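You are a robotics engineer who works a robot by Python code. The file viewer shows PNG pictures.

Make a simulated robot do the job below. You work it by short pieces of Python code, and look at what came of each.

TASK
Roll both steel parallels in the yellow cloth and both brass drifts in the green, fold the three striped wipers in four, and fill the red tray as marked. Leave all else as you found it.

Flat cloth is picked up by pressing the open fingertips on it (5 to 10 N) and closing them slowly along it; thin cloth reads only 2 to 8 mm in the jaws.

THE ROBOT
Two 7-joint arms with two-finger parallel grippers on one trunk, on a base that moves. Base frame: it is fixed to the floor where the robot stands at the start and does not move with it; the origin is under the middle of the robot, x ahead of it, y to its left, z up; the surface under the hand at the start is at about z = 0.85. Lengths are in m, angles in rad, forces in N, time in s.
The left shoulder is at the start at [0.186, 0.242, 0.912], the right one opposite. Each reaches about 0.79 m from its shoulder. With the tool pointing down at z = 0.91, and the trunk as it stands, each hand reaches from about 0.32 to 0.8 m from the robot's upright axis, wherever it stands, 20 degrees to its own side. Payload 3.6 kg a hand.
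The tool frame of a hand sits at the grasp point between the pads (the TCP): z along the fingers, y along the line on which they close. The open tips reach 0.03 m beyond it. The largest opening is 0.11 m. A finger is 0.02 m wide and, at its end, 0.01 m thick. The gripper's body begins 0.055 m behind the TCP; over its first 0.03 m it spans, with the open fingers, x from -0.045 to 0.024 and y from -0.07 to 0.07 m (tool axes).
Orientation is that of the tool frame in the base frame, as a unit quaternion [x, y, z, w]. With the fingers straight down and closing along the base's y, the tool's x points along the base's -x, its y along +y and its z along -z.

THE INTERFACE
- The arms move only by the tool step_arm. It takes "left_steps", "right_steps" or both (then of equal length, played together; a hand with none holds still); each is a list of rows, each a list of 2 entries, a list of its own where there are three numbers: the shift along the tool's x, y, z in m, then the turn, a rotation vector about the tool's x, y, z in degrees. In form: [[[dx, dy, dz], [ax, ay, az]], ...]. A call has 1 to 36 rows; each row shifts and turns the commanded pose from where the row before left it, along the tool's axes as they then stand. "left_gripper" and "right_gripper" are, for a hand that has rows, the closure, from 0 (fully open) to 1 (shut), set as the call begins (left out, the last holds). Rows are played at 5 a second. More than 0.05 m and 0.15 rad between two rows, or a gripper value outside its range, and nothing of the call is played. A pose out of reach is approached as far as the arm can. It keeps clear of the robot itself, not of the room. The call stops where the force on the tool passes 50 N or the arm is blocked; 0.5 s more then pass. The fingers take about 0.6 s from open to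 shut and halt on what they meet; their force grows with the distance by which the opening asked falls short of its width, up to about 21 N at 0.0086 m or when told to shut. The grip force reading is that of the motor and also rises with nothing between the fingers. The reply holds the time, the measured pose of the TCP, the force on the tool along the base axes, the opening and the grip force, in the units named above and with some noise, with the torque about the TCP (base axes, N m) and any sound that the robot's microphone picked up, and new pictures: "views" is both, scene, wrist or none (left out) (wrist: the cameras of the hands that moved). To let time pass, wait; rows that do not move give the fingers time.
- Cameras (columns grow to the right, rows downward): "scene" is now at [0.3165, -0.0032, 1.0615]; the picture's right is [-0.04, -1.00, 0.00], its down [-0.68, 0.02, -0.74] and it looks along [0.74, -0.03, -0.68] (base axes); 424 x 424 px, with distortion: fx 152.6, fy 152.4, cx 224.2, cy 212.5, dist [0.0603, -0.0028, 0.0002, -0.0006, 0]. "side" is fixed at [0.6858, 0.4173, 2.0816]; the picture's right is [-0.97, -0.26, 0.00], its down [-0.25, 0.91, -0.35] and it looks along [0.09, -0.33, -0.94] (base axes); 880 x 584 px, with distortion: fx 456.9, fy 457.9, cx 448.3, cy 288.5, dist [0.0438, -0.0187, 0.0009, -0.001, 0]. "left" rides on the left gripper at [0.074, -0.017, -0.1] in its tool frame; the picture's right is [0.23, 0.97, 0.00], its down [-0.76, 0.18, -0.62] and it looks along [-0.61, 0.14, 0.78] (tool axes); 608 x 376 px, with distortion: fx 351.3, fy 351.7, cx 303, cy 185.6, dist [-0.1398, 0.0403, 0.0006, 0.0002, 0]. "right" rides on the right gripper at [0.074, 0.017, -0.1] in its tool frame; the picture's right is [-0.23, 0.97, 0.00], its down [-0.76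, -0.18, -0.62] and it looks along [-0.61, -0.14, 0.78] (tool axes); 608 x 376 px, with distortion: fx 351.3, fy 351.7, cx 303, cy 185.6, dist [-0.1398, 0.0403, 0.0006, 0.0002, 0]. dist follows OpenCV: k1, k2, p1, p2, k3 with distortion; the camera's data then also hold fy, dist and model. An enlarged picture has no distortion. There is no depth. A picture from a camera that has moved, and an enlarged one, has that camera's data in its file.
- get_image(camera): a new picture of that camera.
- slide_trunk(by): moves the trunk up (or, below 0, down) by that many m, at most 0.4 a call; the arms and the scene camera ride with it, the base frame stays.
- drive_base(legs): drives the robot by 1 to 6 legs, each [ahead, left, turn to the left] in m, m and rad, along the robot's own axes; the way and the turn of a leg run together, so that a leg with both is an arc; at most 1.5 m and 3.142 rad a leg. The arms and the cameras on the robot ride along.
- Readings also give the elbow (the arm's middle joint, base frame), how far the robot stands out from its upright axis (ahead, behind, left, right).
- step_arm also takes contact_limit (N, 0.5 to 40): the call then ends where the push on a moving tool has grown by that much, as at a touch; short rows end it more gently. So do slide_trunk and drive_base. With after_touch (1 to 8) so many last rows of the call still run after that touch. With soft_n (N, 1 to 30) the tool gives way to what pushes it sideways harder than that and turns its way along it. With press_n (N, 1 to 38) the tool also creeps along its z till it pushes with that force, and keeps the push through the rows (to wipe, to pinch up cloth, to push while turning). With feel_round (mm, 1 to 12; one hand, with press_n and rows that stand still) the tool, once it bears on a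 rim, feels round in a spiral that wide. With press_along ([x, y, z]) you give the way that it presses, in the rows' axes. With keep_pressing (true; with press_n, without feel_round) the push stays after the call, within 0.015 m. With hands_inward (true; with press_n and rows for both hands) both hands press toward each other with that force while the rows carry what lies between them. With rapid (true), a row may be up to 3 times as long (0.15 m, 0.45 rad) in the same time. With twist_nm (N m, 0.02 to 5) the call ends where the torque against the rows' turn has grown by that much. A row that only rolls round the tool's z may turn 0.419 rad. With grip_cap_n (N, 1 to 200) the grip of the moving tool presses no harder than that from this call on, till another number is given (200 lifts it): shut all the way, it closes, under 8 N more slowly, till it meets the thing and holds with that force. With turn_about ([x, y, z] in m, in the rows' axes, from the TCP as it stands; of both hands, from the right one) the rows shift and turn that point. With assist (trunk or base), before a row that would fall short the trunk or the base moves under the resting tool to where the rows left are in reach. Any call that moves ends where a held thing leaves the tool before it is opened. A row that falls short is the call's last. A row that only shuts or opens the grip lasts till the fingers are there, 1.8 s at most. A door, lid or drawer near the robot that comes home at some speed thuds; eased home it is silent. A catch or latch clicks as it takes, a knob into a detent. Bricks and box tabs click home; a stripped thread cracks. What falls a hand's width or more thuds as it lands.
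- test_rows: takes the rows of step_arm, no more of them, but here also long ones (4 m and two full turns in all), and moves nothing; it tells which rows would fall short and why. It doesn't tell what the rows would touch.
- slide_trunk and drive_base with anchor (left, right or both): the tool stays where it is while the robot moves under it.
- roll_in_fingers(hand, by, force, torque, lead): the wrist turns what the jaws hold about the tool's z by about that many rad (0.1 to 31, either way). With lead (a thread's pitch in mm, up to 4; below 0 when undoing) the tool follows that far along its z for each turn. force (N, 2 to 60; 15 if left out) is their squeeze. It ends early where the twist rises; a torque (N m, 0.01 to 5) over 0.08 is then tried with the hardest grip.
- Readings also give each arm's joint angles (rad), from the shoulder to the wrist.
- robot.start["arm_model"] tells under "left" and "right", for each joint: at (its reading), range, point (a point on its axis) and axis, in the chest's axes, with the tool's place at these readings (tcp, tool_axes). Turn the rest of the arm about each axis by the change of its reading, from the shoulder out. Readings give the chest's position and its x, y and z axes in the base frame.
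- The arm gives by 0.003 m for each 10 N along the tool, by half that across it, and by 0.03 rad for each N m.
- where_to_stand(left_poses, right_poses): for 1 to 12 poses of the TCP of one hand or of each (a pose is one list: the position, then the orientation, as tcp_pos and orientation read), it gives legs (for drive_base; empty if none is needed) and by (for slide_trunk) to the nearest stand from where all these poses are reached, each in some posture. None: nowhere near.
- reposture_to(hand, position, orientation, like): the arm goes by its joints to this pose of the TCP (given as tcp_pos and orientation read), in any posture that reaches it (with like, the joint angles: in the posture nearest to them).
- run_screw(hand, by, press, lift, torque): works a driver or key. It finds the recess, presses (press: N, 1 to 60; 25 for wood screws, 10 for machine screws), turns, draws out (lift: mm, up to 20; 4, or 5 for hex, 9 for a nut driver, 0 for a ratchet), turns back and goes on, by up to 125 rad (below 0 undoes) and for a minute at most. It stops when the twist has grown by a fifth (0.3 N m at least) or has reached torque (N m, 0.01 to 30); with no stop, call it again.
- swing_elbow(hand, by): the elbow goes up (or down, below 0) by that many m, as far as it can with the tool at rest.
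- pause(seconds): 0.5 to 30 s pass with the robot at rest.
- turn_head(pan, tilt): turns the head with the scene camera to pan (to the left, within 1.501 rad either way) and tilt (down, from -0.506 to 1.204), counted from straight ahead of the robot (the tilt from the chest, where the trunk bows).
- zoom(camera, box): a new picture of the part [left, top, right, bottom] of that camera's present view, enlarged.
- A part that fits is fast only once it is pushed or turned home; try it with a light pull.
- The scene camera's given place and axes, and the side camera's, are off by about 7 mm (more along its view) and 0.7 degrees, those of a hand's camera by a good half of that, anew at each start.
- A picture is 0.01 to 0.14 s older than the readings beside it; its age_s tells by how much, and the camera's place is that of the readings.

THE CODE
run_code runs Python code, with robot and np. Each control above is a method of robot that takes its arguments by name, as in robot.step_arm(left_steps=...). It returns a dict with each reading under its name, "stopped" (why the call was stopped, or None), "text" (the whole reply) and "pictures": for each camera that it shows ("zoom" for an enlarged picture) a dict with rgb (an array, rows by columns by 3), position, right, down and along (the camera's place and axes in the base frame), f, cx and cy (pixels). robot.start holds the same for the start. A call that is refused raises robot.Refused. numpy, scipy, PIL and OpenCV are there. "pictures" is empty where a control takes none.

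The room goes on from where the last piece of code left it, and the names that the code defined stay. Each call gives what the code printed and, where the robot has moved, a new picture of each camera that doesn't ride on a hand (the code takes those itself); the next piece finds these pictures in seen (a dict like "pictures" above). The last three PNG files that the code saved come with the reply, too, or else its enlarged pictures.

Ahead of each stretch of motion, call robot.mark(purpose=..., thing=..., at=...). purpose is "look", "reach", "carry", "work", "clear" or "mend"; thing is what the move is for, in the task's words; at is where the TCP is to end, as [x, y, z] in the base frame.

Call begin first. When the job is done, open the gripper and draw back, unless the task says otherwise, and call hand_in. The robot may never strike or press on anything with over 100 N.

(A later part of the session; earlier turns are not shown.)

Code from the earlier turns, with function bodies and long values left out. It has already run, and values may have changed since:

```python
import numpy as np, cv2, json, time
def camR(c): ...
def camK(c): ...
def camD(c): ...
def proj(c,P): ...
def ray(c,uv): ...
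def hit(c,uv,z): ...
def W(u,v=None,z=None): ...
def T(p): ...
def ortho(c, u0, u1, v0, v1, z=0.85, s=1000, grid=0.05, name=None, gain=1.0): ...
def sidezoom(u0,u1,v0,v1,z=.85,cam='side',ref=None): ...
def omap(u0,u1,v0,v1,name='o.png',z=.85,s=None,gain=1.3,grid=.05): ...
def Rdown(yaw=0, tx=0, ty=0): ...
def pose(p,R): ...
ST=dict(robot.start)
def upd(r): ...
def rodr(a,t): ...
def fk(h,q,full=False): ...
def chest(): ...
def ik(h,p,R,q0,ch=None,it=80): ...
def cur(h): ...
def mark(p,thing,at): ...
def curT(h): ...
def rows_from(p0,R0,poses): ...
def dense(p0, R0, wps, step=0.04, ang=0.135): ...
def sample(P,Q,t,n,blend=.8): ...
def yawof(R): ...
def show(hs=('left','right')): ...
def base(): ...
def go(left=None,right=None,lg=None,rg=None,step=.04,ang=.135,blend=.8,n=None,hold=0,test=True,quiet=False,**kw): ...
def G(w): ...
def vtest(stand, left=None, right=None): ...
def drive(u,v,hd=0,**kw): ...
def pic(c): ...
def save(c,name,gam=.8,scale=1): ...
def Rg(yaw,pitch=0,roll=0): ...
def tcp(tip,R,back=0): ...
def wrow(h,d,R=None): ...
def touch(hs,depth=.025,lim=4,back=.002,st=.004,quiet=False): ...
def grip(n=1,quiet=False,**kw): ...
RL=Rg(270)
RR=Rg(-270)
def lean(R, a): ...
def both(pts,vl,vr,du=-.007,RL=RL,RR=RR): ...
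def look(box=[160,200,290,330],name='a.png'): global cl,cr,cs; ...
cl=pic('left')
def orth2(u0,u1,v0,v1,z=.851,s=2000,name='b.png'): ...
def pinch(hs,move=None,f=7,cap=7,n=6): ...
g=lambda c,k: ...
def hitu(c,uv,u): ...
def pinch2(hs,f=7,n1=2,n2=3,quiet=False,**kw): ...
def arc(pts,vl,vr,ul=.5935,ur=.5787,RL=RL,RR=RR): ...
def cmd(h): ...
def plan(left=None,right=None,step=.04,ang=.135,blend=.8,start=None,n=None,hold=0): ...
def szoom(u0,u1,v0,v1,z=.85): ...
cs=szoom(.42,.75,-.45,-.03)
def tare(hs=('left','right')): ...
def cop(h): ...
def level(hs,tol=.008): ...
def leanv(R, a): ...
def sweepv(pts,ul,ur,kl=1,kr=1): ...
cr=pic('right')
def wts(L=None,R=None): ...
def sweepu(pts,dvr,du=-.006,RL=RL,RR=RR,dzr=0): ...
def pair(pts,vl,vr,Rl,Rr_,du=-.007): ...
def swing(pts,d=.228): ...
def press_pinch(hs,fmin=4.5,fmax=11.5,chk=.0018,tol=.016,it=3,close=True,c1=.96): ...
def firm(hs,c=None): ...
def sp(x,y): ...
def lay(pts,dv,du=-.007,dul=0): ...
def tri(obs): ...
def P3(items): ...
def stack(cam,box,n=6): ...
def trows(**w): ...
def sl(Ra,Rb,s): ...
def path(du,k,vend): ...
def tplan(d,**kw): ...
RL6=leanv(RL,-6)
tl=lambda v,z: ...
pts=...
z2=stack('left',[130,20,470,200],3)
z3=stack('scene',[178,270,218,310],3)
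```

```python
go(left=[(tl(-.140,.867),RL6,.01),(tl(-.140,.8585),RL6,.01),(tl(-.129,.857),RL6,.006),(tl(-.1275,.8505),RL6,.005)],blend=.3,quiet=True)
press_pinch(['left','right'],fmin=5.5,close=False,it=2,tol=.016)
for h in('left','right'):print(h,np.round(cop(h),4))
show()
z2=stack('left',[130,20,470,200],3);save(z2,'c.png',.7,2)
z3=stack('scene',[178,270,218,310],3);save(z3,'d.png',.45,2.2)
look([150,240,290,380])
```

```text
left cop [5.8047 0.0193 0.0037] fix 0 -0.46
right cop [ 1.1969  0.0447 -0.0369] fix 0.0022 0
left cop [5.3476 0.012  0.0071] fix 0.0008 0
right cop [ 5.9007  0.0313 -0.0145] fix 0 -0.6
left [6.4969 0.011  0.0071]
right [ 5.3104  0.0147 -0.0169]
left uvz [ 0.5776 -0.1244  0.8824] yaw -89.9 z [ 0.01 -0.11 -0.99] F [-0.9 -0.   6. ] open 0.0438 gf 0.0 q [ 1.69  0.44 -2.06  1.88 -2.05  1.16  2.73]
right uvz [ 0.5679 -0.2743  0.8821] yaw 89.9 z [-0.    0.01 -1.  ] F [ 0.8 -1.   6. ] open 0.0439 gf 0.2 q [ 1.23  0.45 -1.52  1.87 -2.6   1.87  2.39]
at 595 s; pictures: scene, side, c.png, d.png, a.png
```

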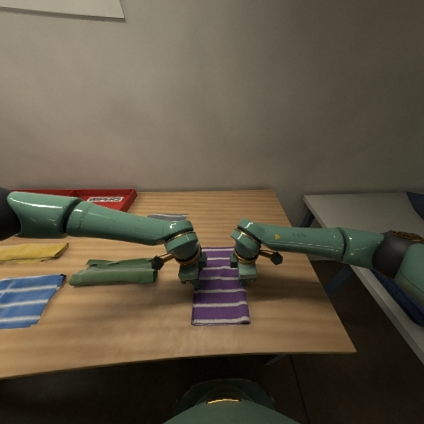

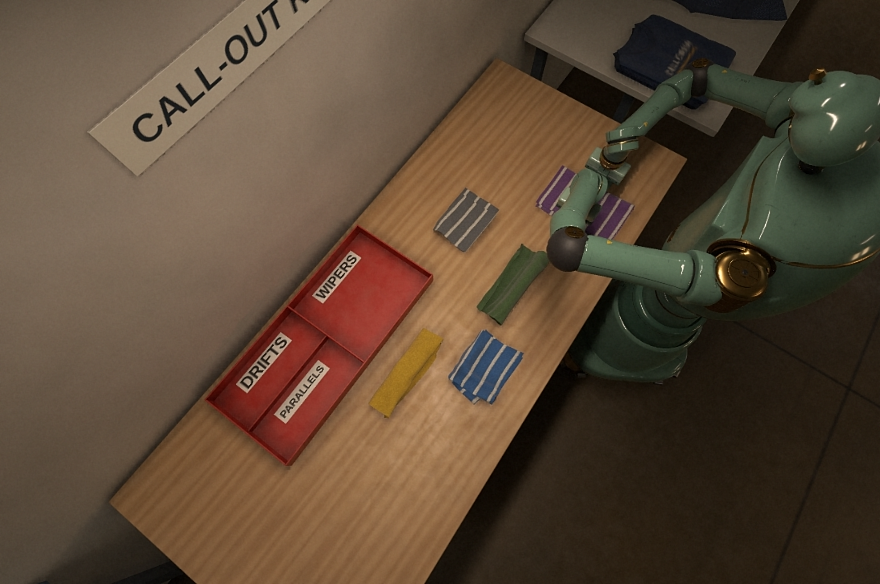

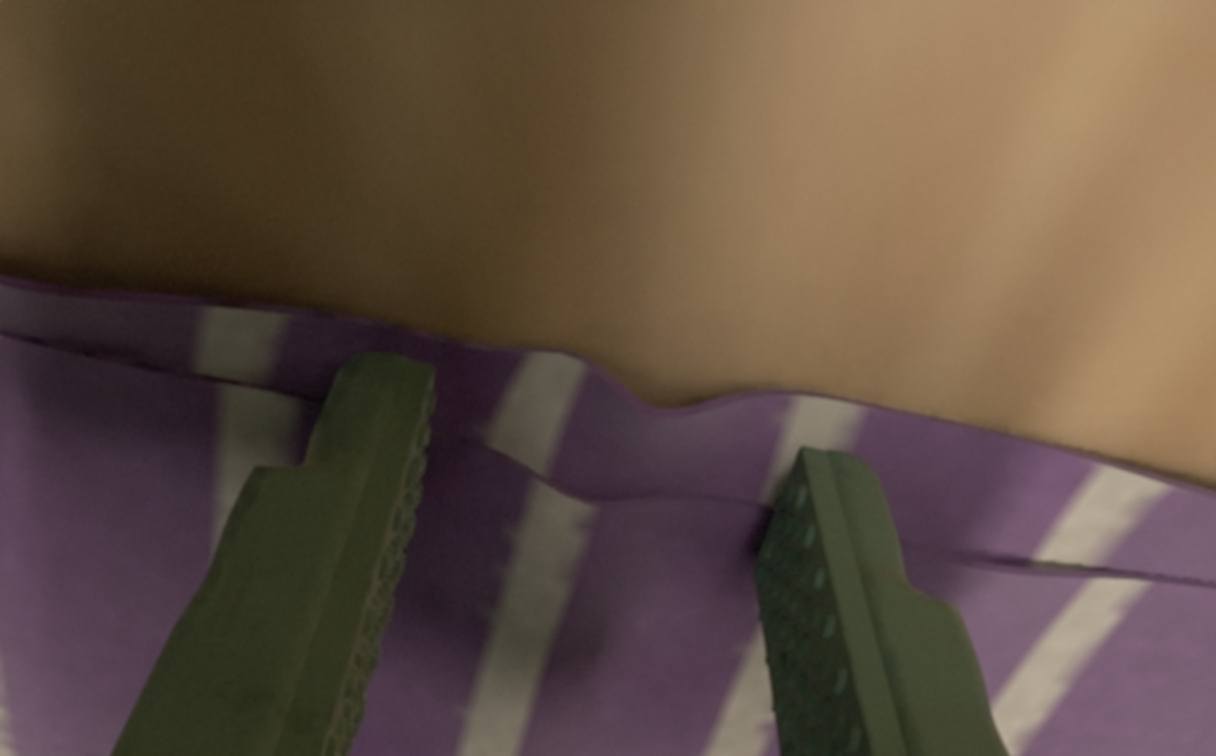

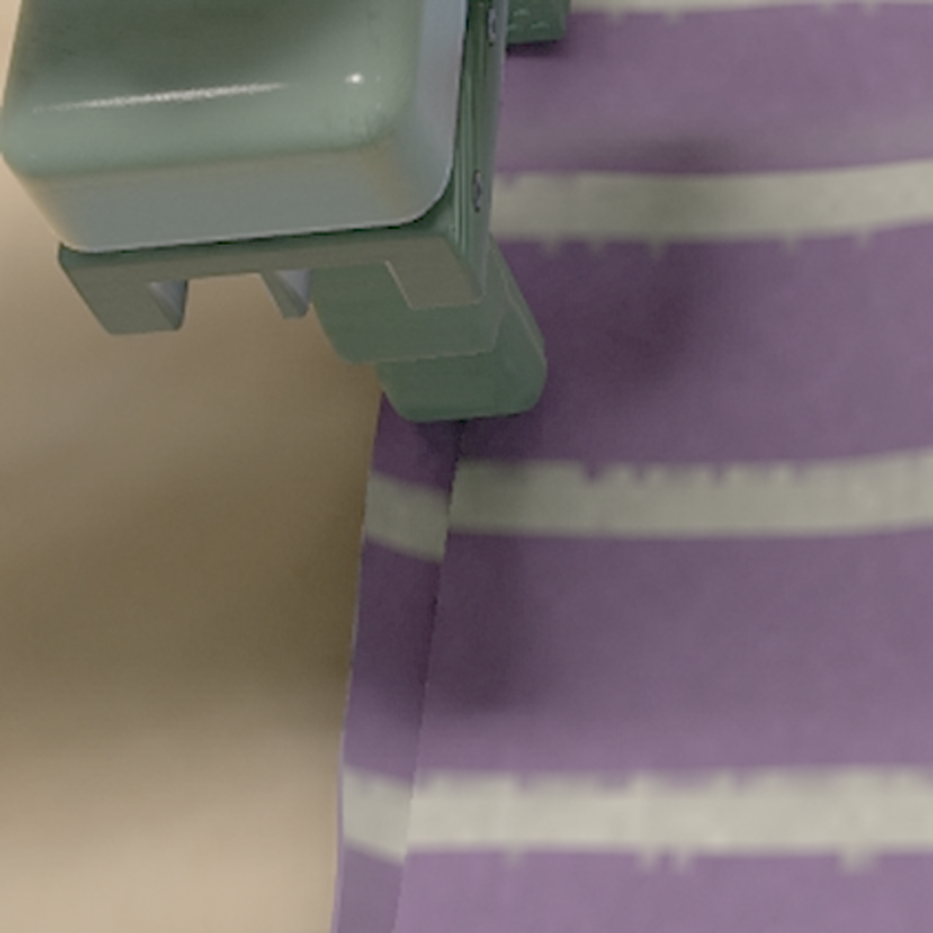

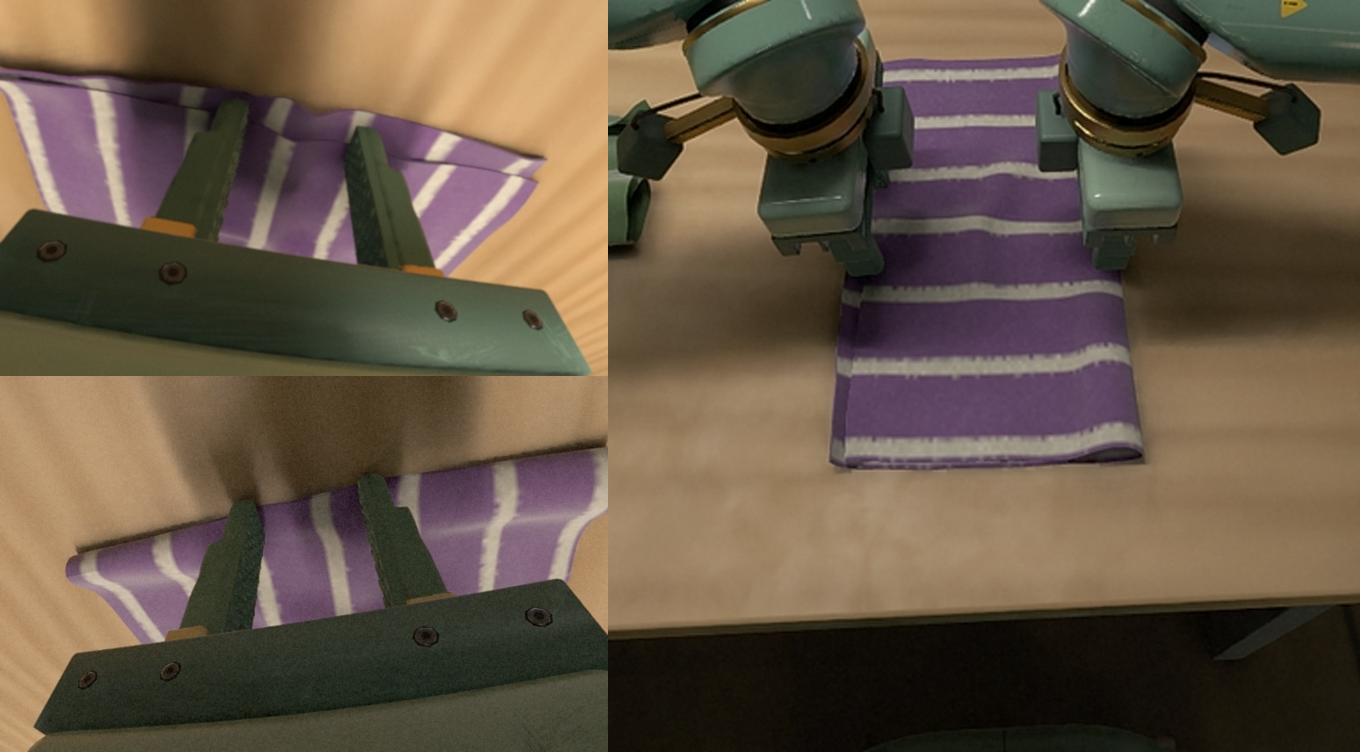

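```python
mark('work','purple striped wiper',[.578,-.124,.882])
before=(cl,cr,cs)
grip(1,left=1,right=1);print(ST['t'])
look([150,240,290,380])
z2=stack('left',[130,20,470,200],3);save(z2,'c.png',.7,2)
```

```text
left uvz [ 0.578  -0.1245  0.883 ] yaw -89.9 z [ 0.01 -0.11 -0.99] F [ 1.3 -2.   8.2] open 0.0076 gf 19.8 q [ 1.69  0.44 -2.06  1.89 -2.06  1.17  2.74]
right uvz [ 0.5682 -0.2741  0.8822] yaw 90.2 z [-0.    0.01 -1.  ] F [0.3 1.4 5.8] open 0.0031 gf 21.2 q [ 1.23  0.45 -1.52  1.87 -2.6   1.87  2.39]
597.1
at 597 s; pictures: scene, side, a.png, c.png
```

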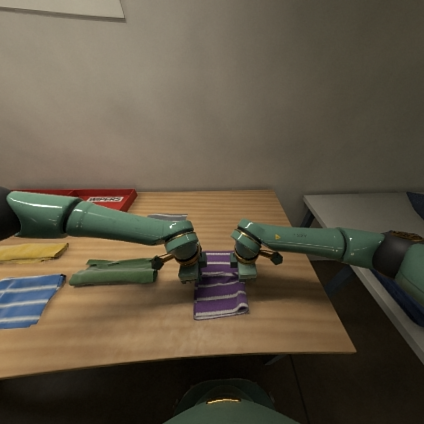

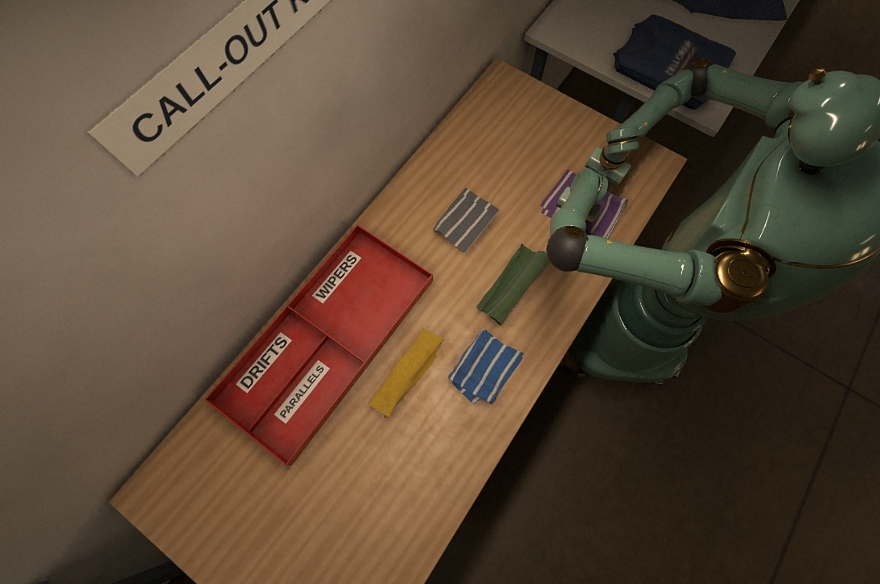

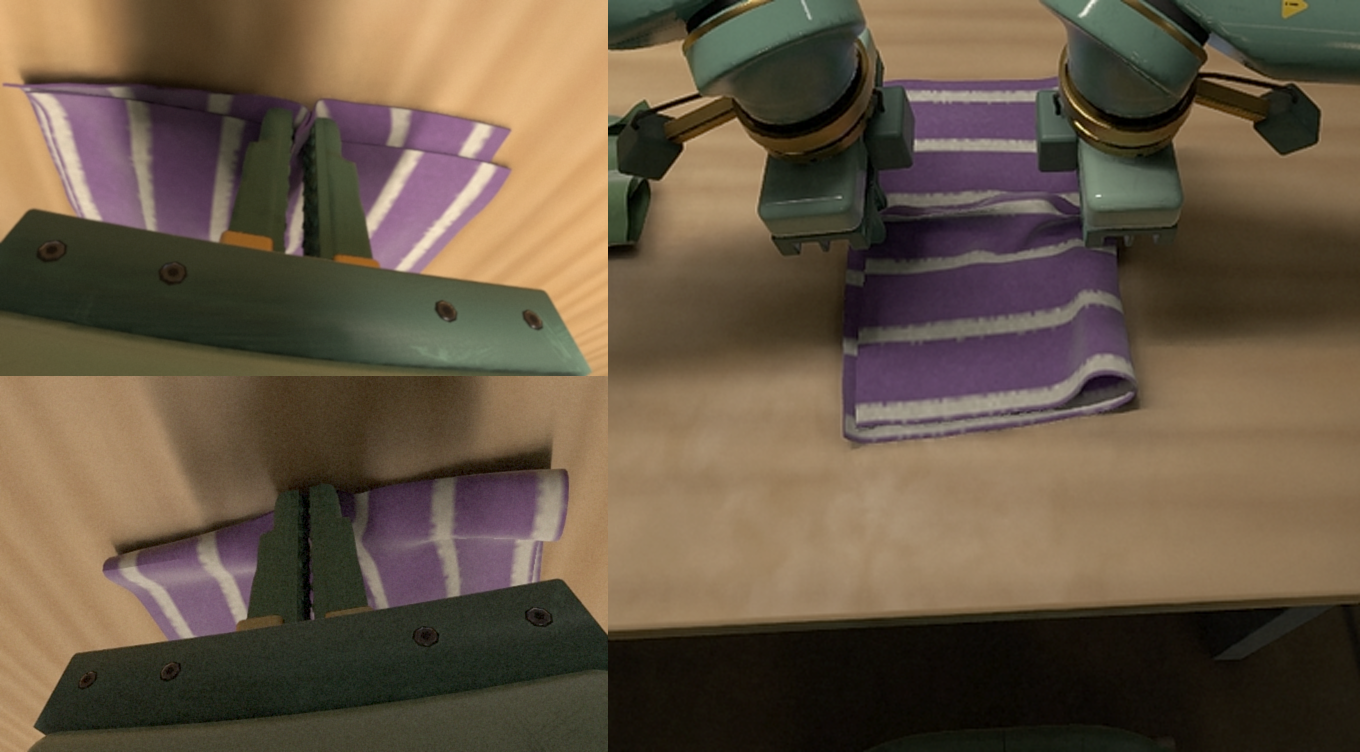

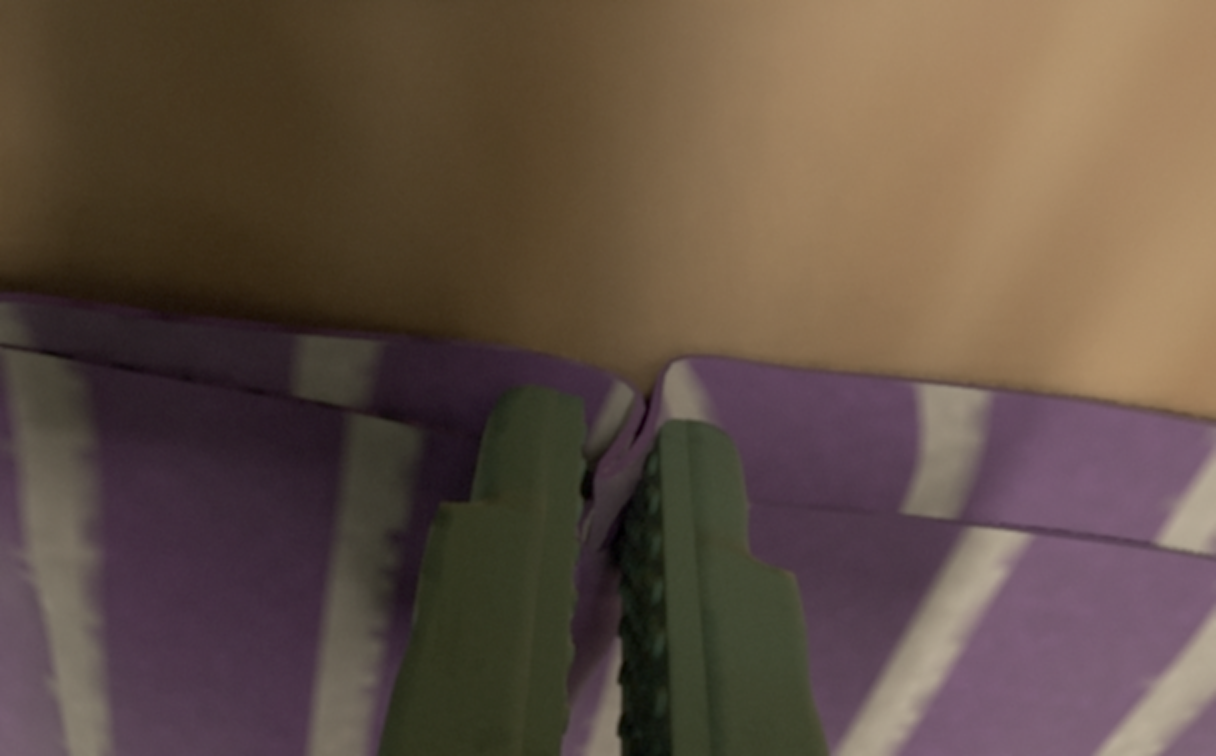

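```python
mark('work','purple striped wiper',[.578,-.122,1.04])
RL3=leanv(RL,-4)
go(left=[(tcp([.578,-.1275,.871],RL6),RL6,.012),(tcp([.578,-.124,1.01],RL3),RL3,.03)],right=[([.568,-.274,.90],RR,.012),([.569,-.276,1.04],RR,.03)],hold=1)
look([170,190,290,310])
```

```text
t 599.1 rows 8 {"left joints allow a turn about the tool's z of": [5.585, -1.047], "right joints allow a turn about the tool's z of": [0.873, -5.585]}
left uvz [ 0.5784 -0.1217  1.0395] yaw -89.7 z [-0.01 -0.08 -1.  ] F [ 0.8 -4.8 -0.5] open 0.0036 gf 20.6 q [ 2.    0.5  -1.91  1.99 -1.78  1.45  2.57]
right uvz [ 0.5692 -0.2743  1.0402] yaw 90.1 z [-0.   -0.01 -1.  ] F [-0.6  4.3  0.1] open 0.0031 gf 21.0 q [ 1.55  0.45 -1.39  1.98 -2.39  2.16  2.34]
at 599 s; pictures: scene, side, a.png
```

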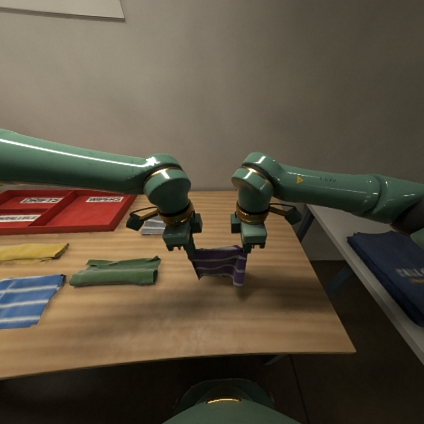

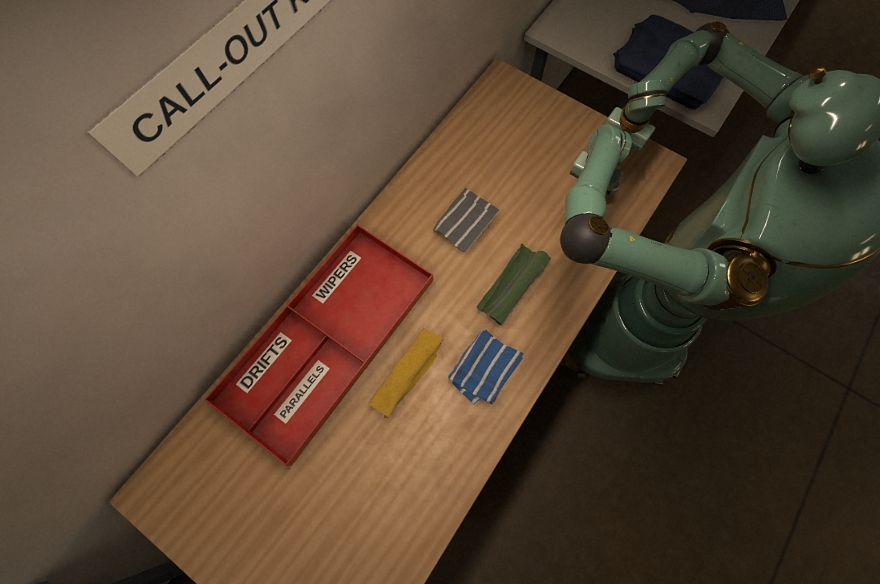

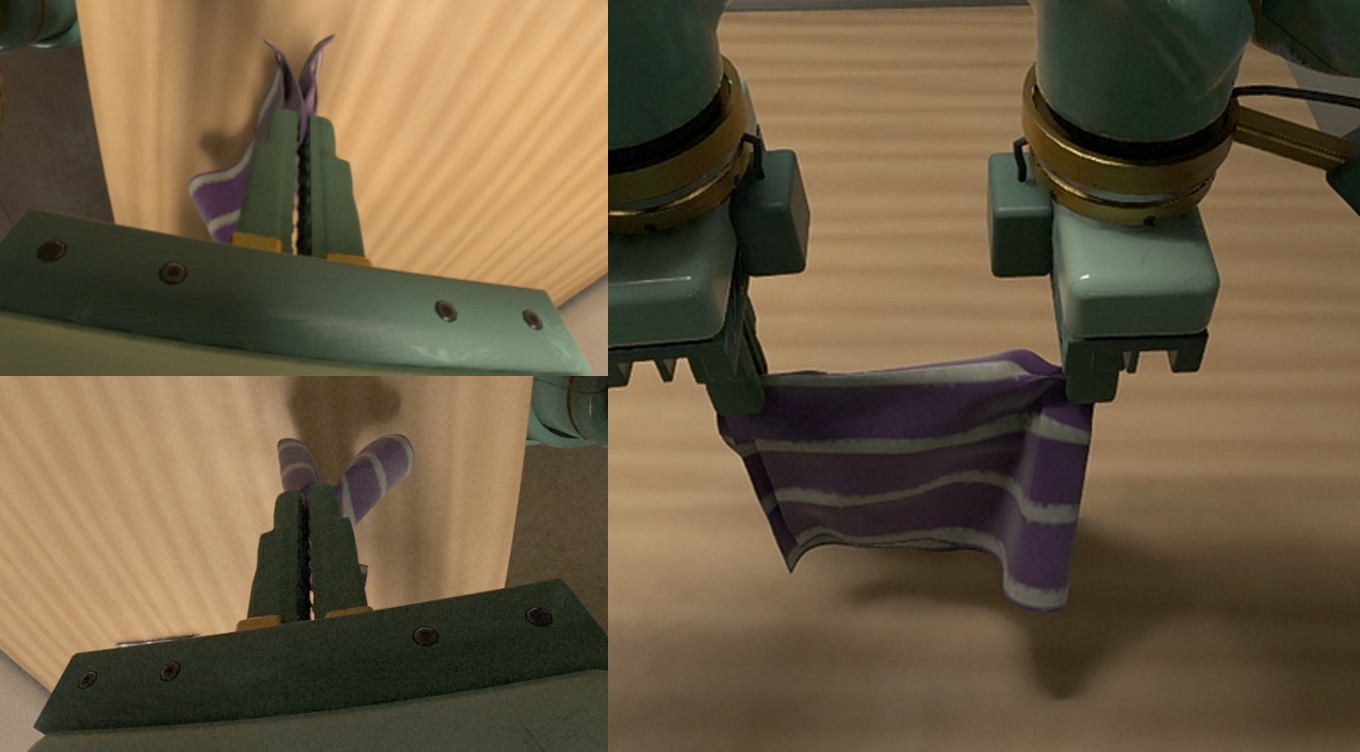

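```python
z3=stack('scene',[182,236,262,296],3);save(z3,'d.png',.45,2.2)
z1=stack('right',[230,20,450,170],3);save(z1,'b.png',.5,2)
z2=stack('left',[160,10,400,200],3);save(z2,'c.png',.7,2)
```

```text
at 602 s; pictures: d.png, b.png, c.png
```

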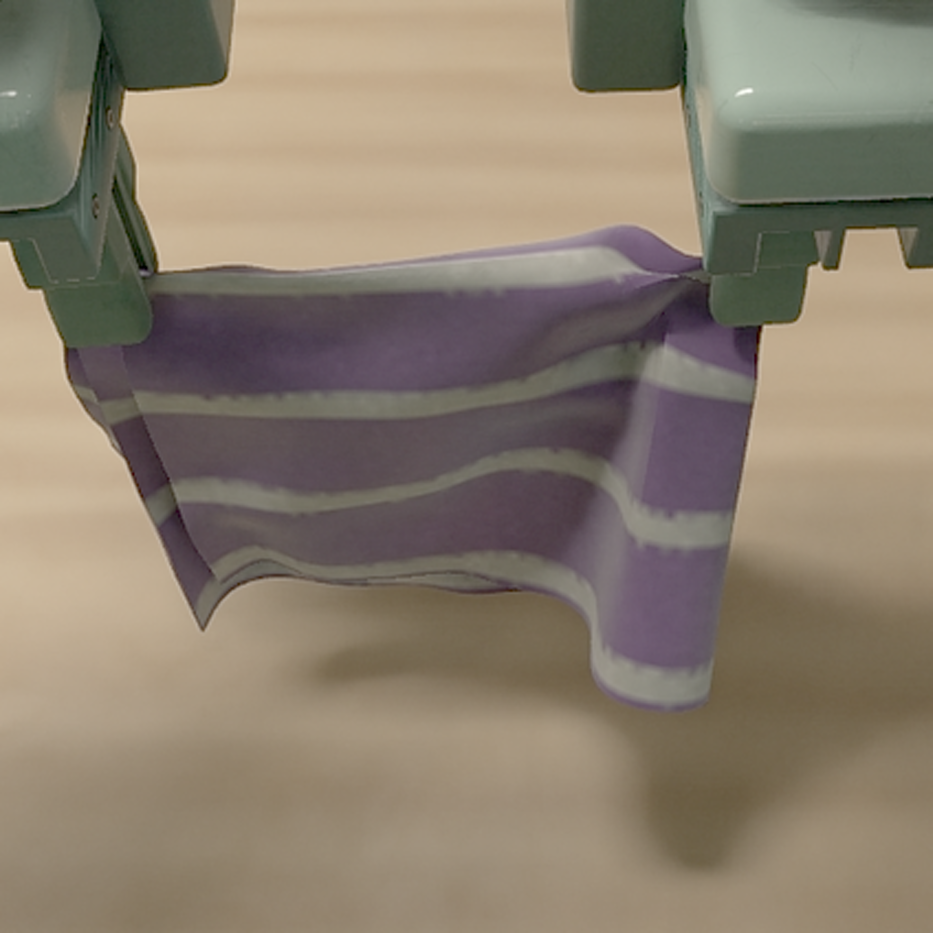

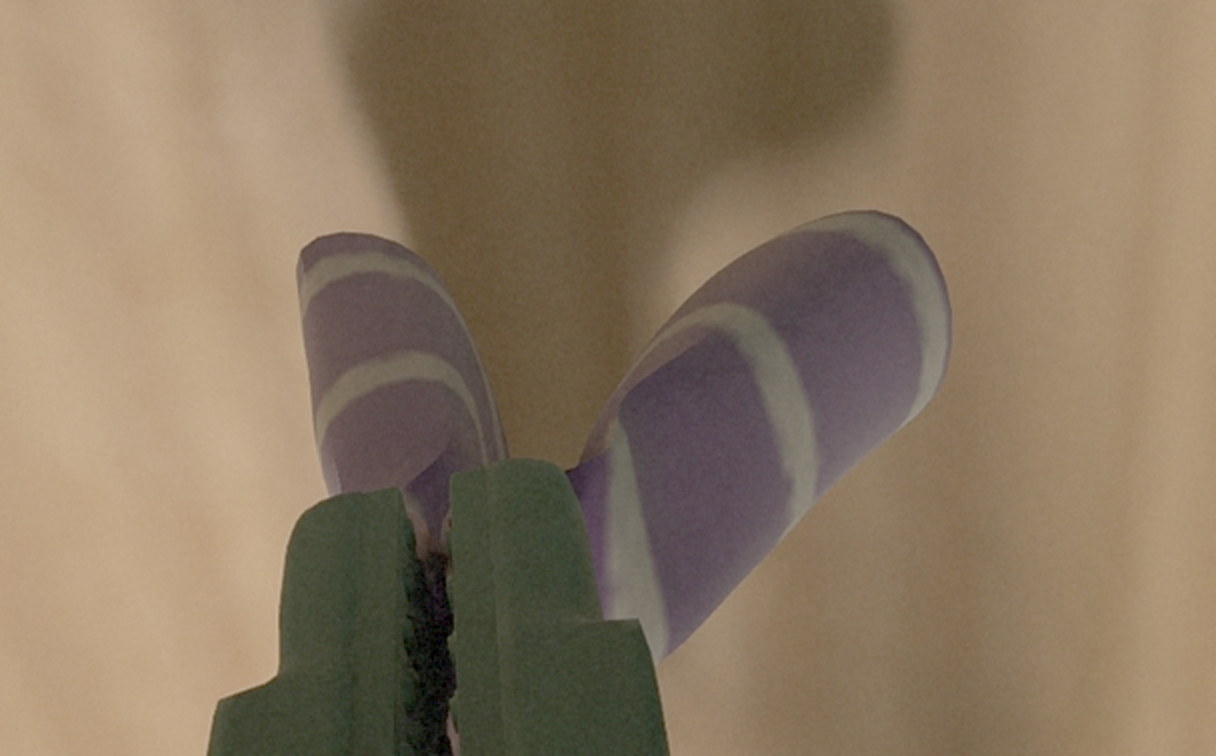

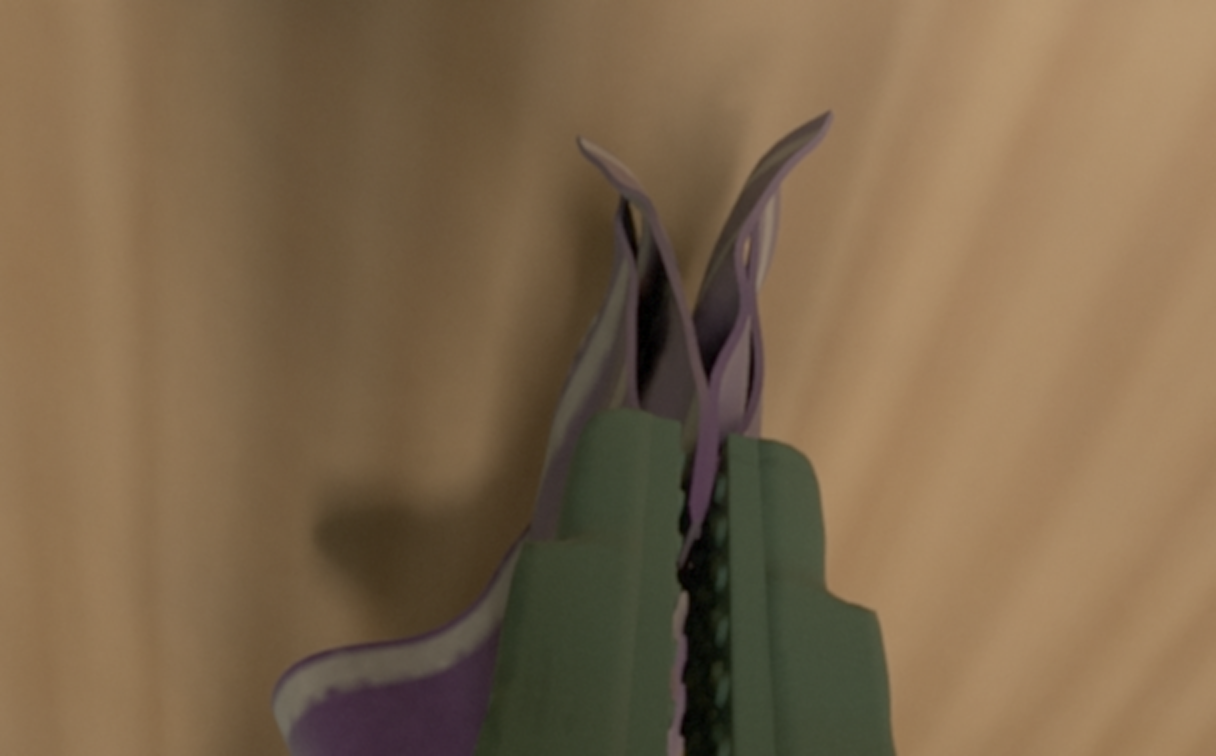

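```python
print('near loop',P3([(z3,[670,708],2.2),(z1,[935,275],2)]))
print('near left corner',P3([(z3,[204,630],2.2),(z2,[580,138],2)]))
sc=sidezoom(.78,1.13,.22,.9);ortho(sc,.78,1.13,.22,.9,z=.855,s=1800,name='o.png',gain=1.3);
def lay2(pts,dv,du=-.009,Rl=RL,Rr_=RR):
    L=[];R=[]
    for q in pts:
        u,v,z,a=q[:4];s=tuple(q[4:])
        L.append((tcp([u,v,z],lean(Rl,a)),lean(Rl,a))+s);R.append((tcp([u+du,v-dv,z],lean(Rr_,a)),lean(Rr_,a))+s)
    return dict(left=L,right=R)
for st in(.29,.305):
  for u0,a in((1.0,28),(1.015,33),(1.03,38)):
    d=lay2([(.85,.485,1.06,15),(u0,.485,.99,a),(u0-.03,.485,.955,a),(.88,.485,.868,28)],.147,Rl=RL3)
    print(st,u0,a,vtest((st,.41,0),**d)[:260])
```

```text
near loop (array([ 0.5045, -0.2583,  0.9262]), array([0.7, 1.4]))
near left corner (array([ 0.5526, -0.1358,  0.8748]), array([4. , 6.4]))
0.29 1.0 28 every row is in reach
0.29 1.015 33 every row is in reach
0.29 1.03 38 every row is in reach
0.305 1.0 28 every row is in reach
0.305 1.015 33 every row is in reach
0.305 1.03 38 every row is in reach
at 602 s; pictures: scene, side, o.png
```

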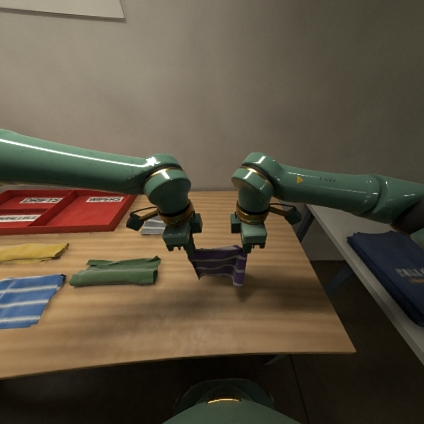

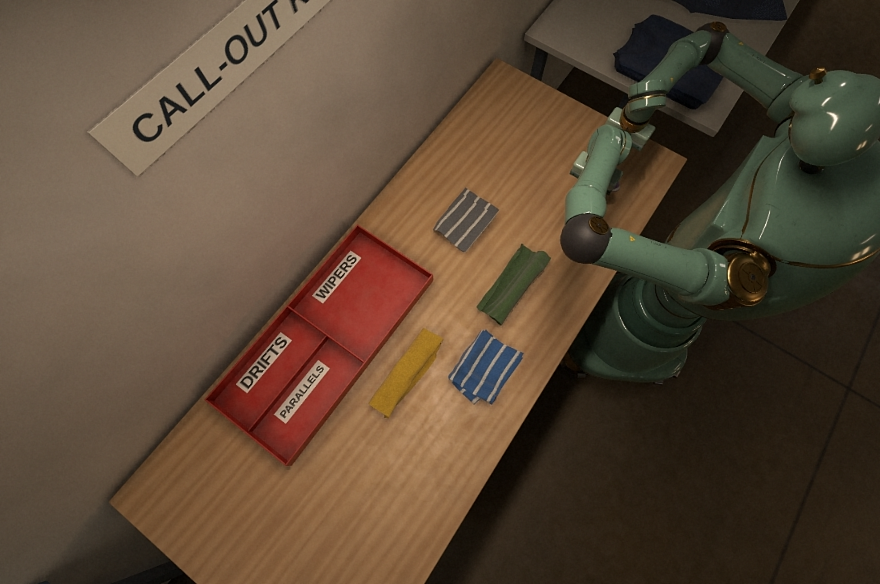

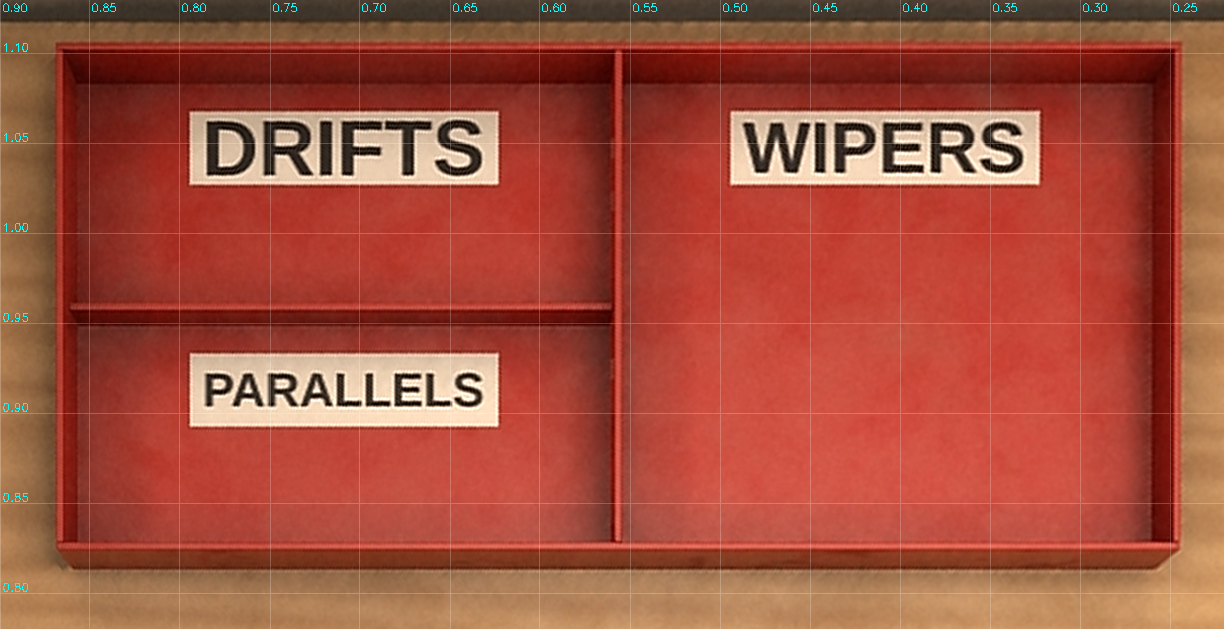

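```python
mark('carry','purple striped wiper',[.865,.485,.894])
go(**lay2([(.62,-.126,1.07,8,.035)],.1455,Rl=RL3))
drive(.297,.41,0);show()
look([140,170,310,340])
```

```text
t 602.5 rows 3 {"left joints allow a turn about the tool's z of": [5.411, -0.524], "right joints allow a turn about the tool's z of": [1.047, -5.411]}
left uvz [ 0.6152 -0.1233  1.099 ] yaw -90.8 z [ 0.14 -0.06 -0.99] F [ 0.3 -0.5 -0.9] open 0.0035 gf 20.6 q [ 2.13  0.49 -1.87  1.92 -1.8   1.51  2.49]
right uvz [ 0.6073 -0.2718  1.0993] yaw 89.7 z [ 0.14 -0.   -0.99] F [-0.6 -0.   0.4] open 0.0031 gf 20.7 q [ 1.7   0.43 -1.37  1.91 -2.4   2.18  2.27]
base [0.3003 0.4161] -0.2 None
left uvz [0.7464 0.4949 1.099 ] yaw -91.2 z [ 0.14 -0.07 -0.99] F [ 0.5 -0.4 -0.6] open 0.0035 gf 21.5 q [ 2.13  0.48 -1.87  1.92 -1.8   1.51  2.49]
right uvz [0.7374 0.3467 1.0986] yaw 89.3 z [ 0.14 -0.   -0.99] F [-0.7 -0.1  0.2] open 0.0031 gf 21.1 q [ 1.7   0.43 -1.37  1.91 -2.4   2.18  2.27]
at 606 s; pictures: scene, side, a.png
```

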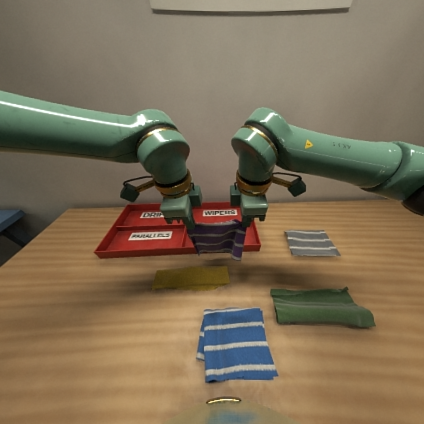

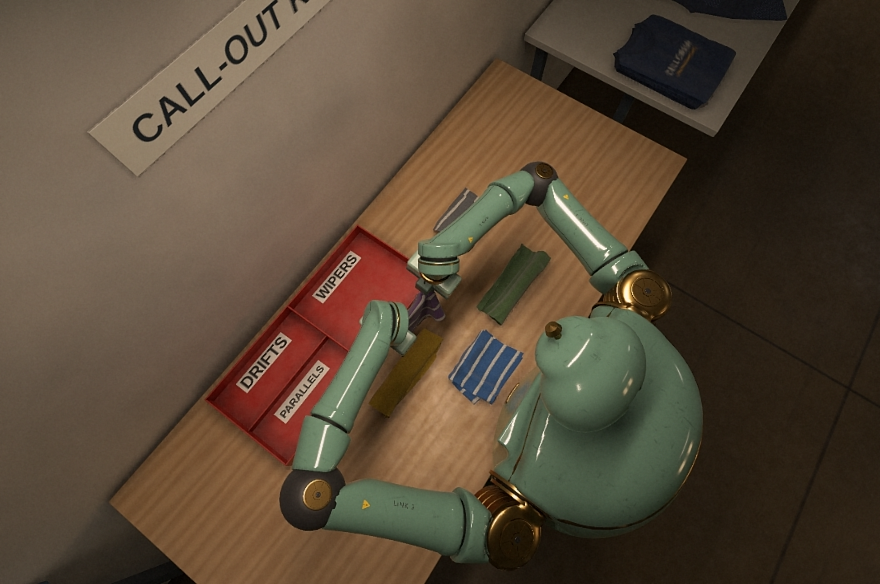

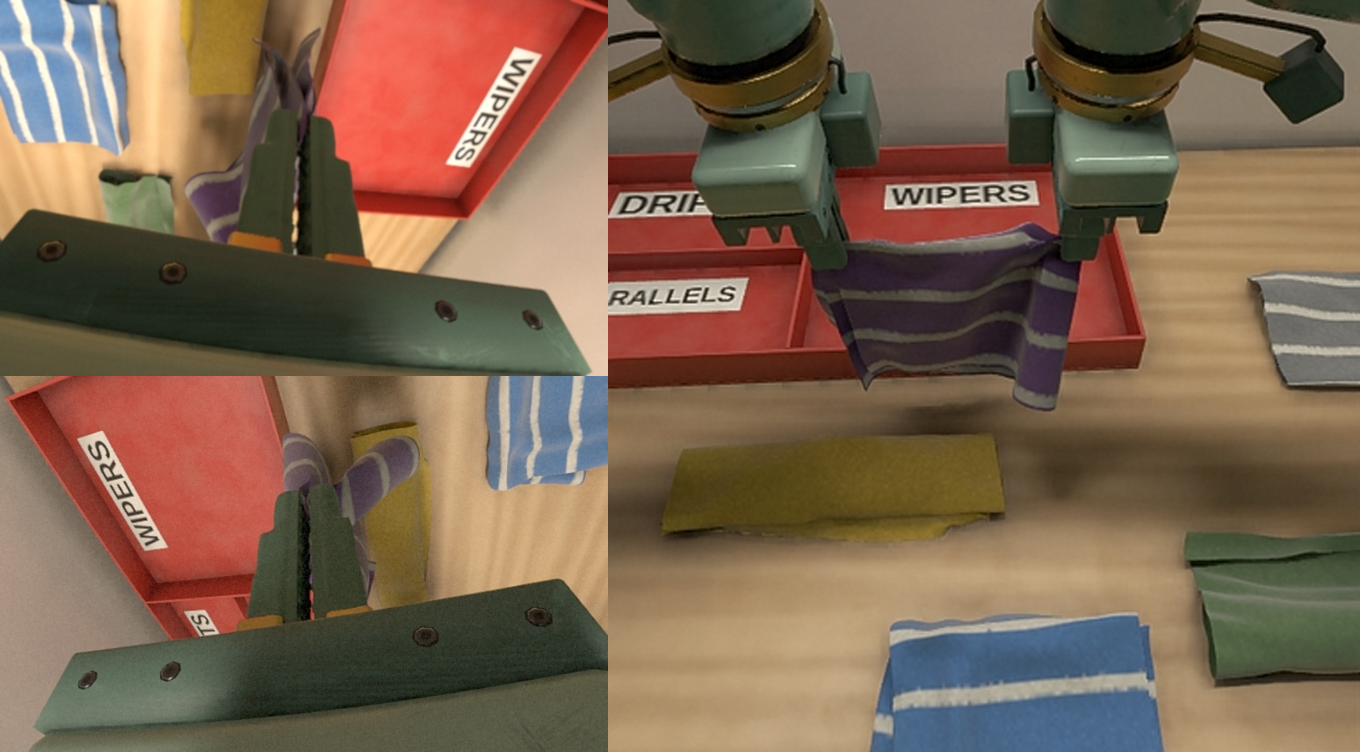

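```python
d=lay2([(.86,.487,1.06,20,.04),(.985,.485,1.02,33,.035),(1.01,.485,.985,36,.02)],.146,Rl=RL3)
go(**d,hold=1)
look([170,170,280,280])
z2=sidezoom(.85,1.1,.25,.57,z=.92);save(z2,'c.png',.7,1.2)
```

```text
t 610.2 rows 10 {"left joints allow a turn about the tool's z of": [5.411, -1.047], "right joints allow a turn about the tool's z of": [0.873, -5.585]}
left uvz [0.9923 0.4864 1.0093] yaw -92.6 z [ 0.58 -0.07 -0.81] F [-0.2 -0.4 -0.8] open 0.0034 gf 20.7 q [ 1.76  0.2  -1.94  1.09 -2.14  1.02  2.38]
right uvz [0.9836 0.3383 1.0095] yaw 89.8 z [ 0.58 -0.01 -0.81] F [-0.5 -0.1  0.1] open 0.003 gf 20.5 q [ 1.58  0.22 -1.59  1.12 -2.56  1.34  2.24]
at 611 s; pictures: scene, side, a.png, c.png
```

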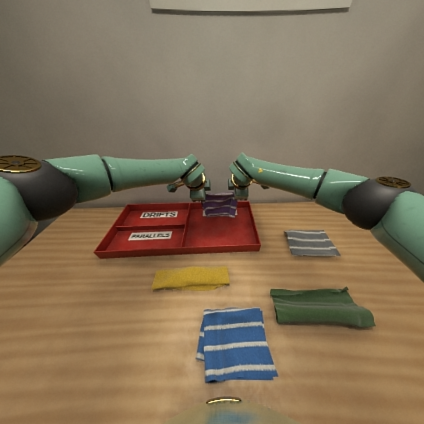

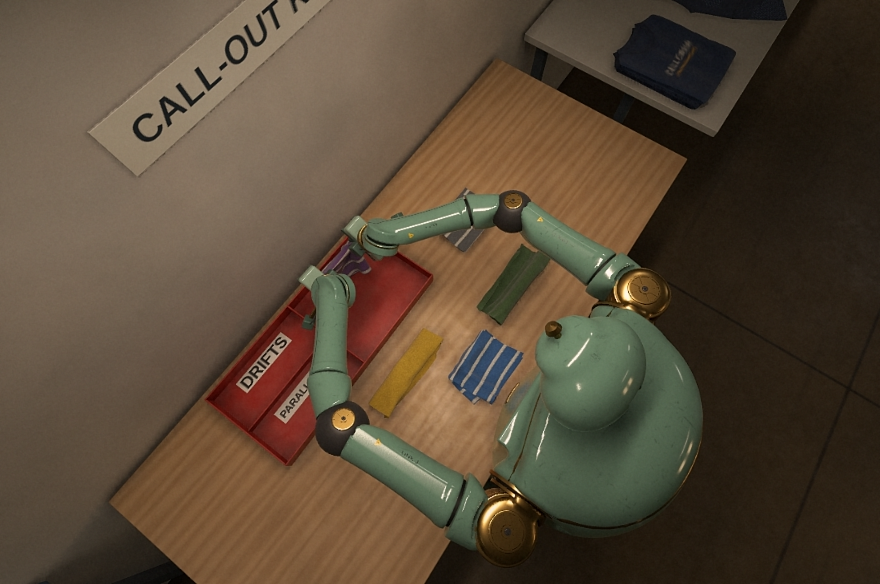

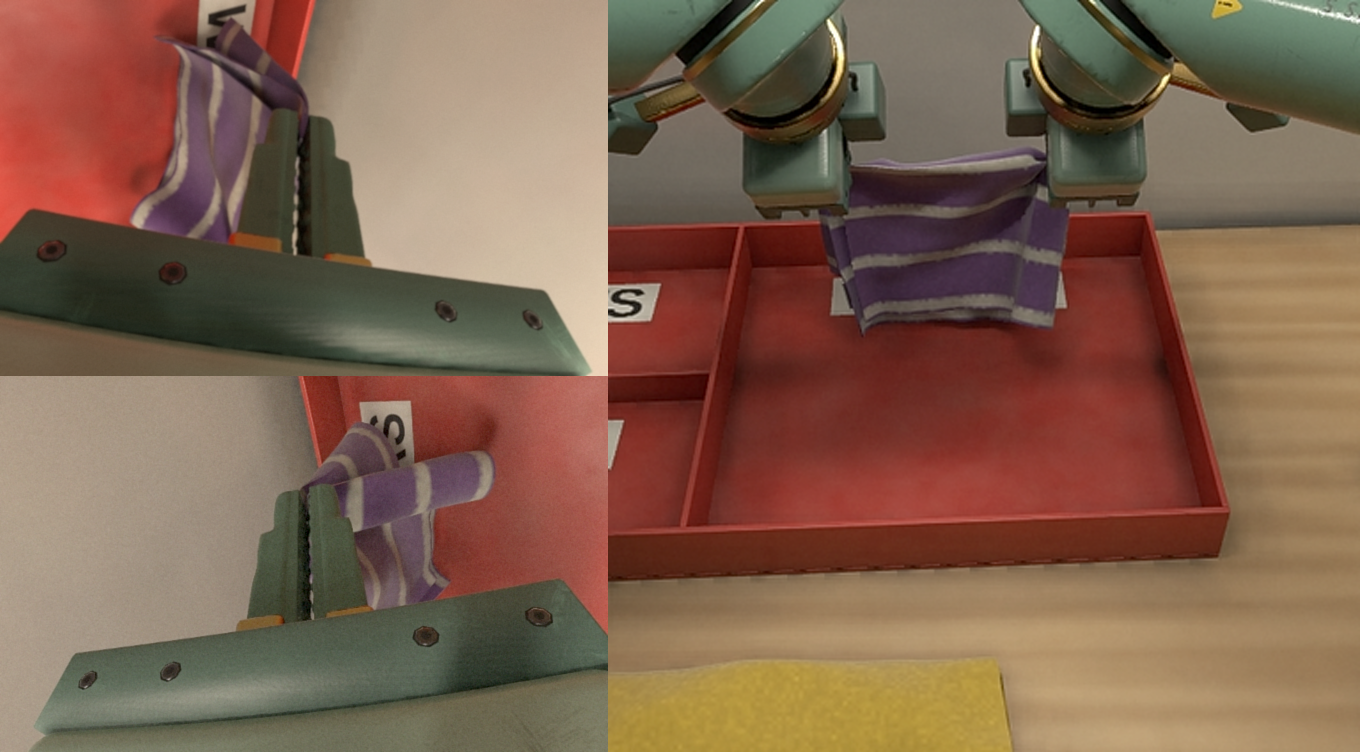

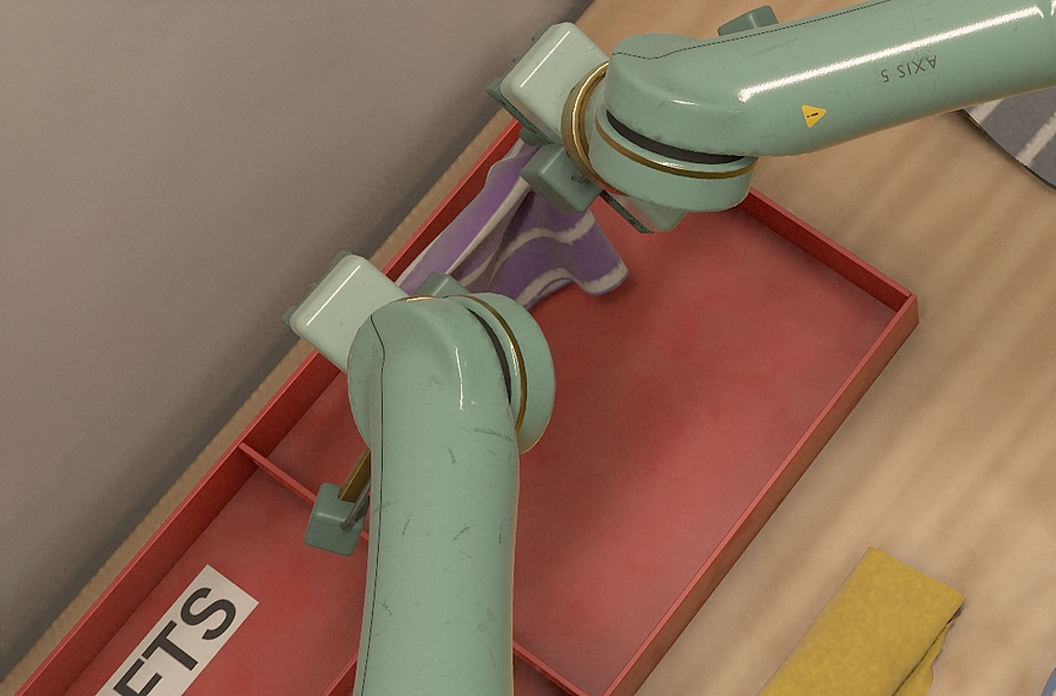

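```python
print('near loop',P3([(cs,sp(1035,326)),(cr,[494,474-376]),(z2,[612,290],1.2)]))
print('near left',P3([(cs,sp(864,335)),(cl,[160,39])]),P3([(cs,sp(864,335)),(cr,[448,586-376])]),P3([(cl,[160,39]),(cr,[448,586-376])]))
print('far left',P3([(cs,sp(832,278)),(cl,[232,18])]))
print('tray far-right inner floor corner',P3([(cs,sp(1140,256)),(z2,[700,215],1.2)]))
print('tray near-right rim',P3([(cs,sp(1229,508)),(z2,[917,297],1.2)]))
```

```text
near loop (array([0.9515, 0.3578, 0.8974]), array([ 4. , 16.6, 17.2]))
near left (array([0.9914, 0.4719, 0.8493]), array([0.7, 1.5])) (array([0.9721, 0.4714, 0.8705]), array([1.9, 3. ])) (array([0.9809, 0.4793, 0.8669]), array([9.7, 6.9]))
far left (array([1.0289, 0.4943, 0.8725]), array([1.5, 3.4]))
tray far-right inner floor corner (array([0.9234, 0.3045, 0.9731]), array([6.6, 9.9]))
tray near-right rim (array([0.8213, 0.2486, 0.8648]), array([0.6, 0.9]))
at 611 s; pictures: none, as the robot has not moved
```

```python
d=lay2([(1.032,.485,.975,38,.02),(1.027,.485,.941,38,.015),(.975,.485,.946,35,.02),(.93,.486,.924,31,.022),(.878,.487,.884,26,.022),(.862,.487,.870,24,.012)],.146,Rl=RL3)
print(tplan(d));go(**d,hold=1)
look([170,190,280,300])
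z2=sidezoom(.8,1.1,.25,.57,z=.87);save(z2,'c.png',.7,1.2)
```

```text
every row is in reach
t 615.5 rows 14 {"left joints allow a turn about the tool's z of": [6.109, -0.698], "right joints allow a turn about the tool's z of": [0.524, -6.109]}
left uvz [0.8499 0.4892 0.8962] yaw -91.4 z [ 0.41 -0.07 -0.91] F [ 0.3 -0.8 -0.3] open 0.0034 gf 20.8 q [ 1.69  0.33 -2.07  1.59 -2.35  1.08  2.8 ]
right uvz [0.8406 0.3404 0.8965] yaw 90.1 z [ 0.41  0.01 -0.91] F [-0.5  0.3  0.3] open 0.003 gf 21.4 q [ 1.46  0.38 -1.76  1.61 -2.64  1.43  2.56]
at 615 s; pictures: scene, side, a.png, c.png
```

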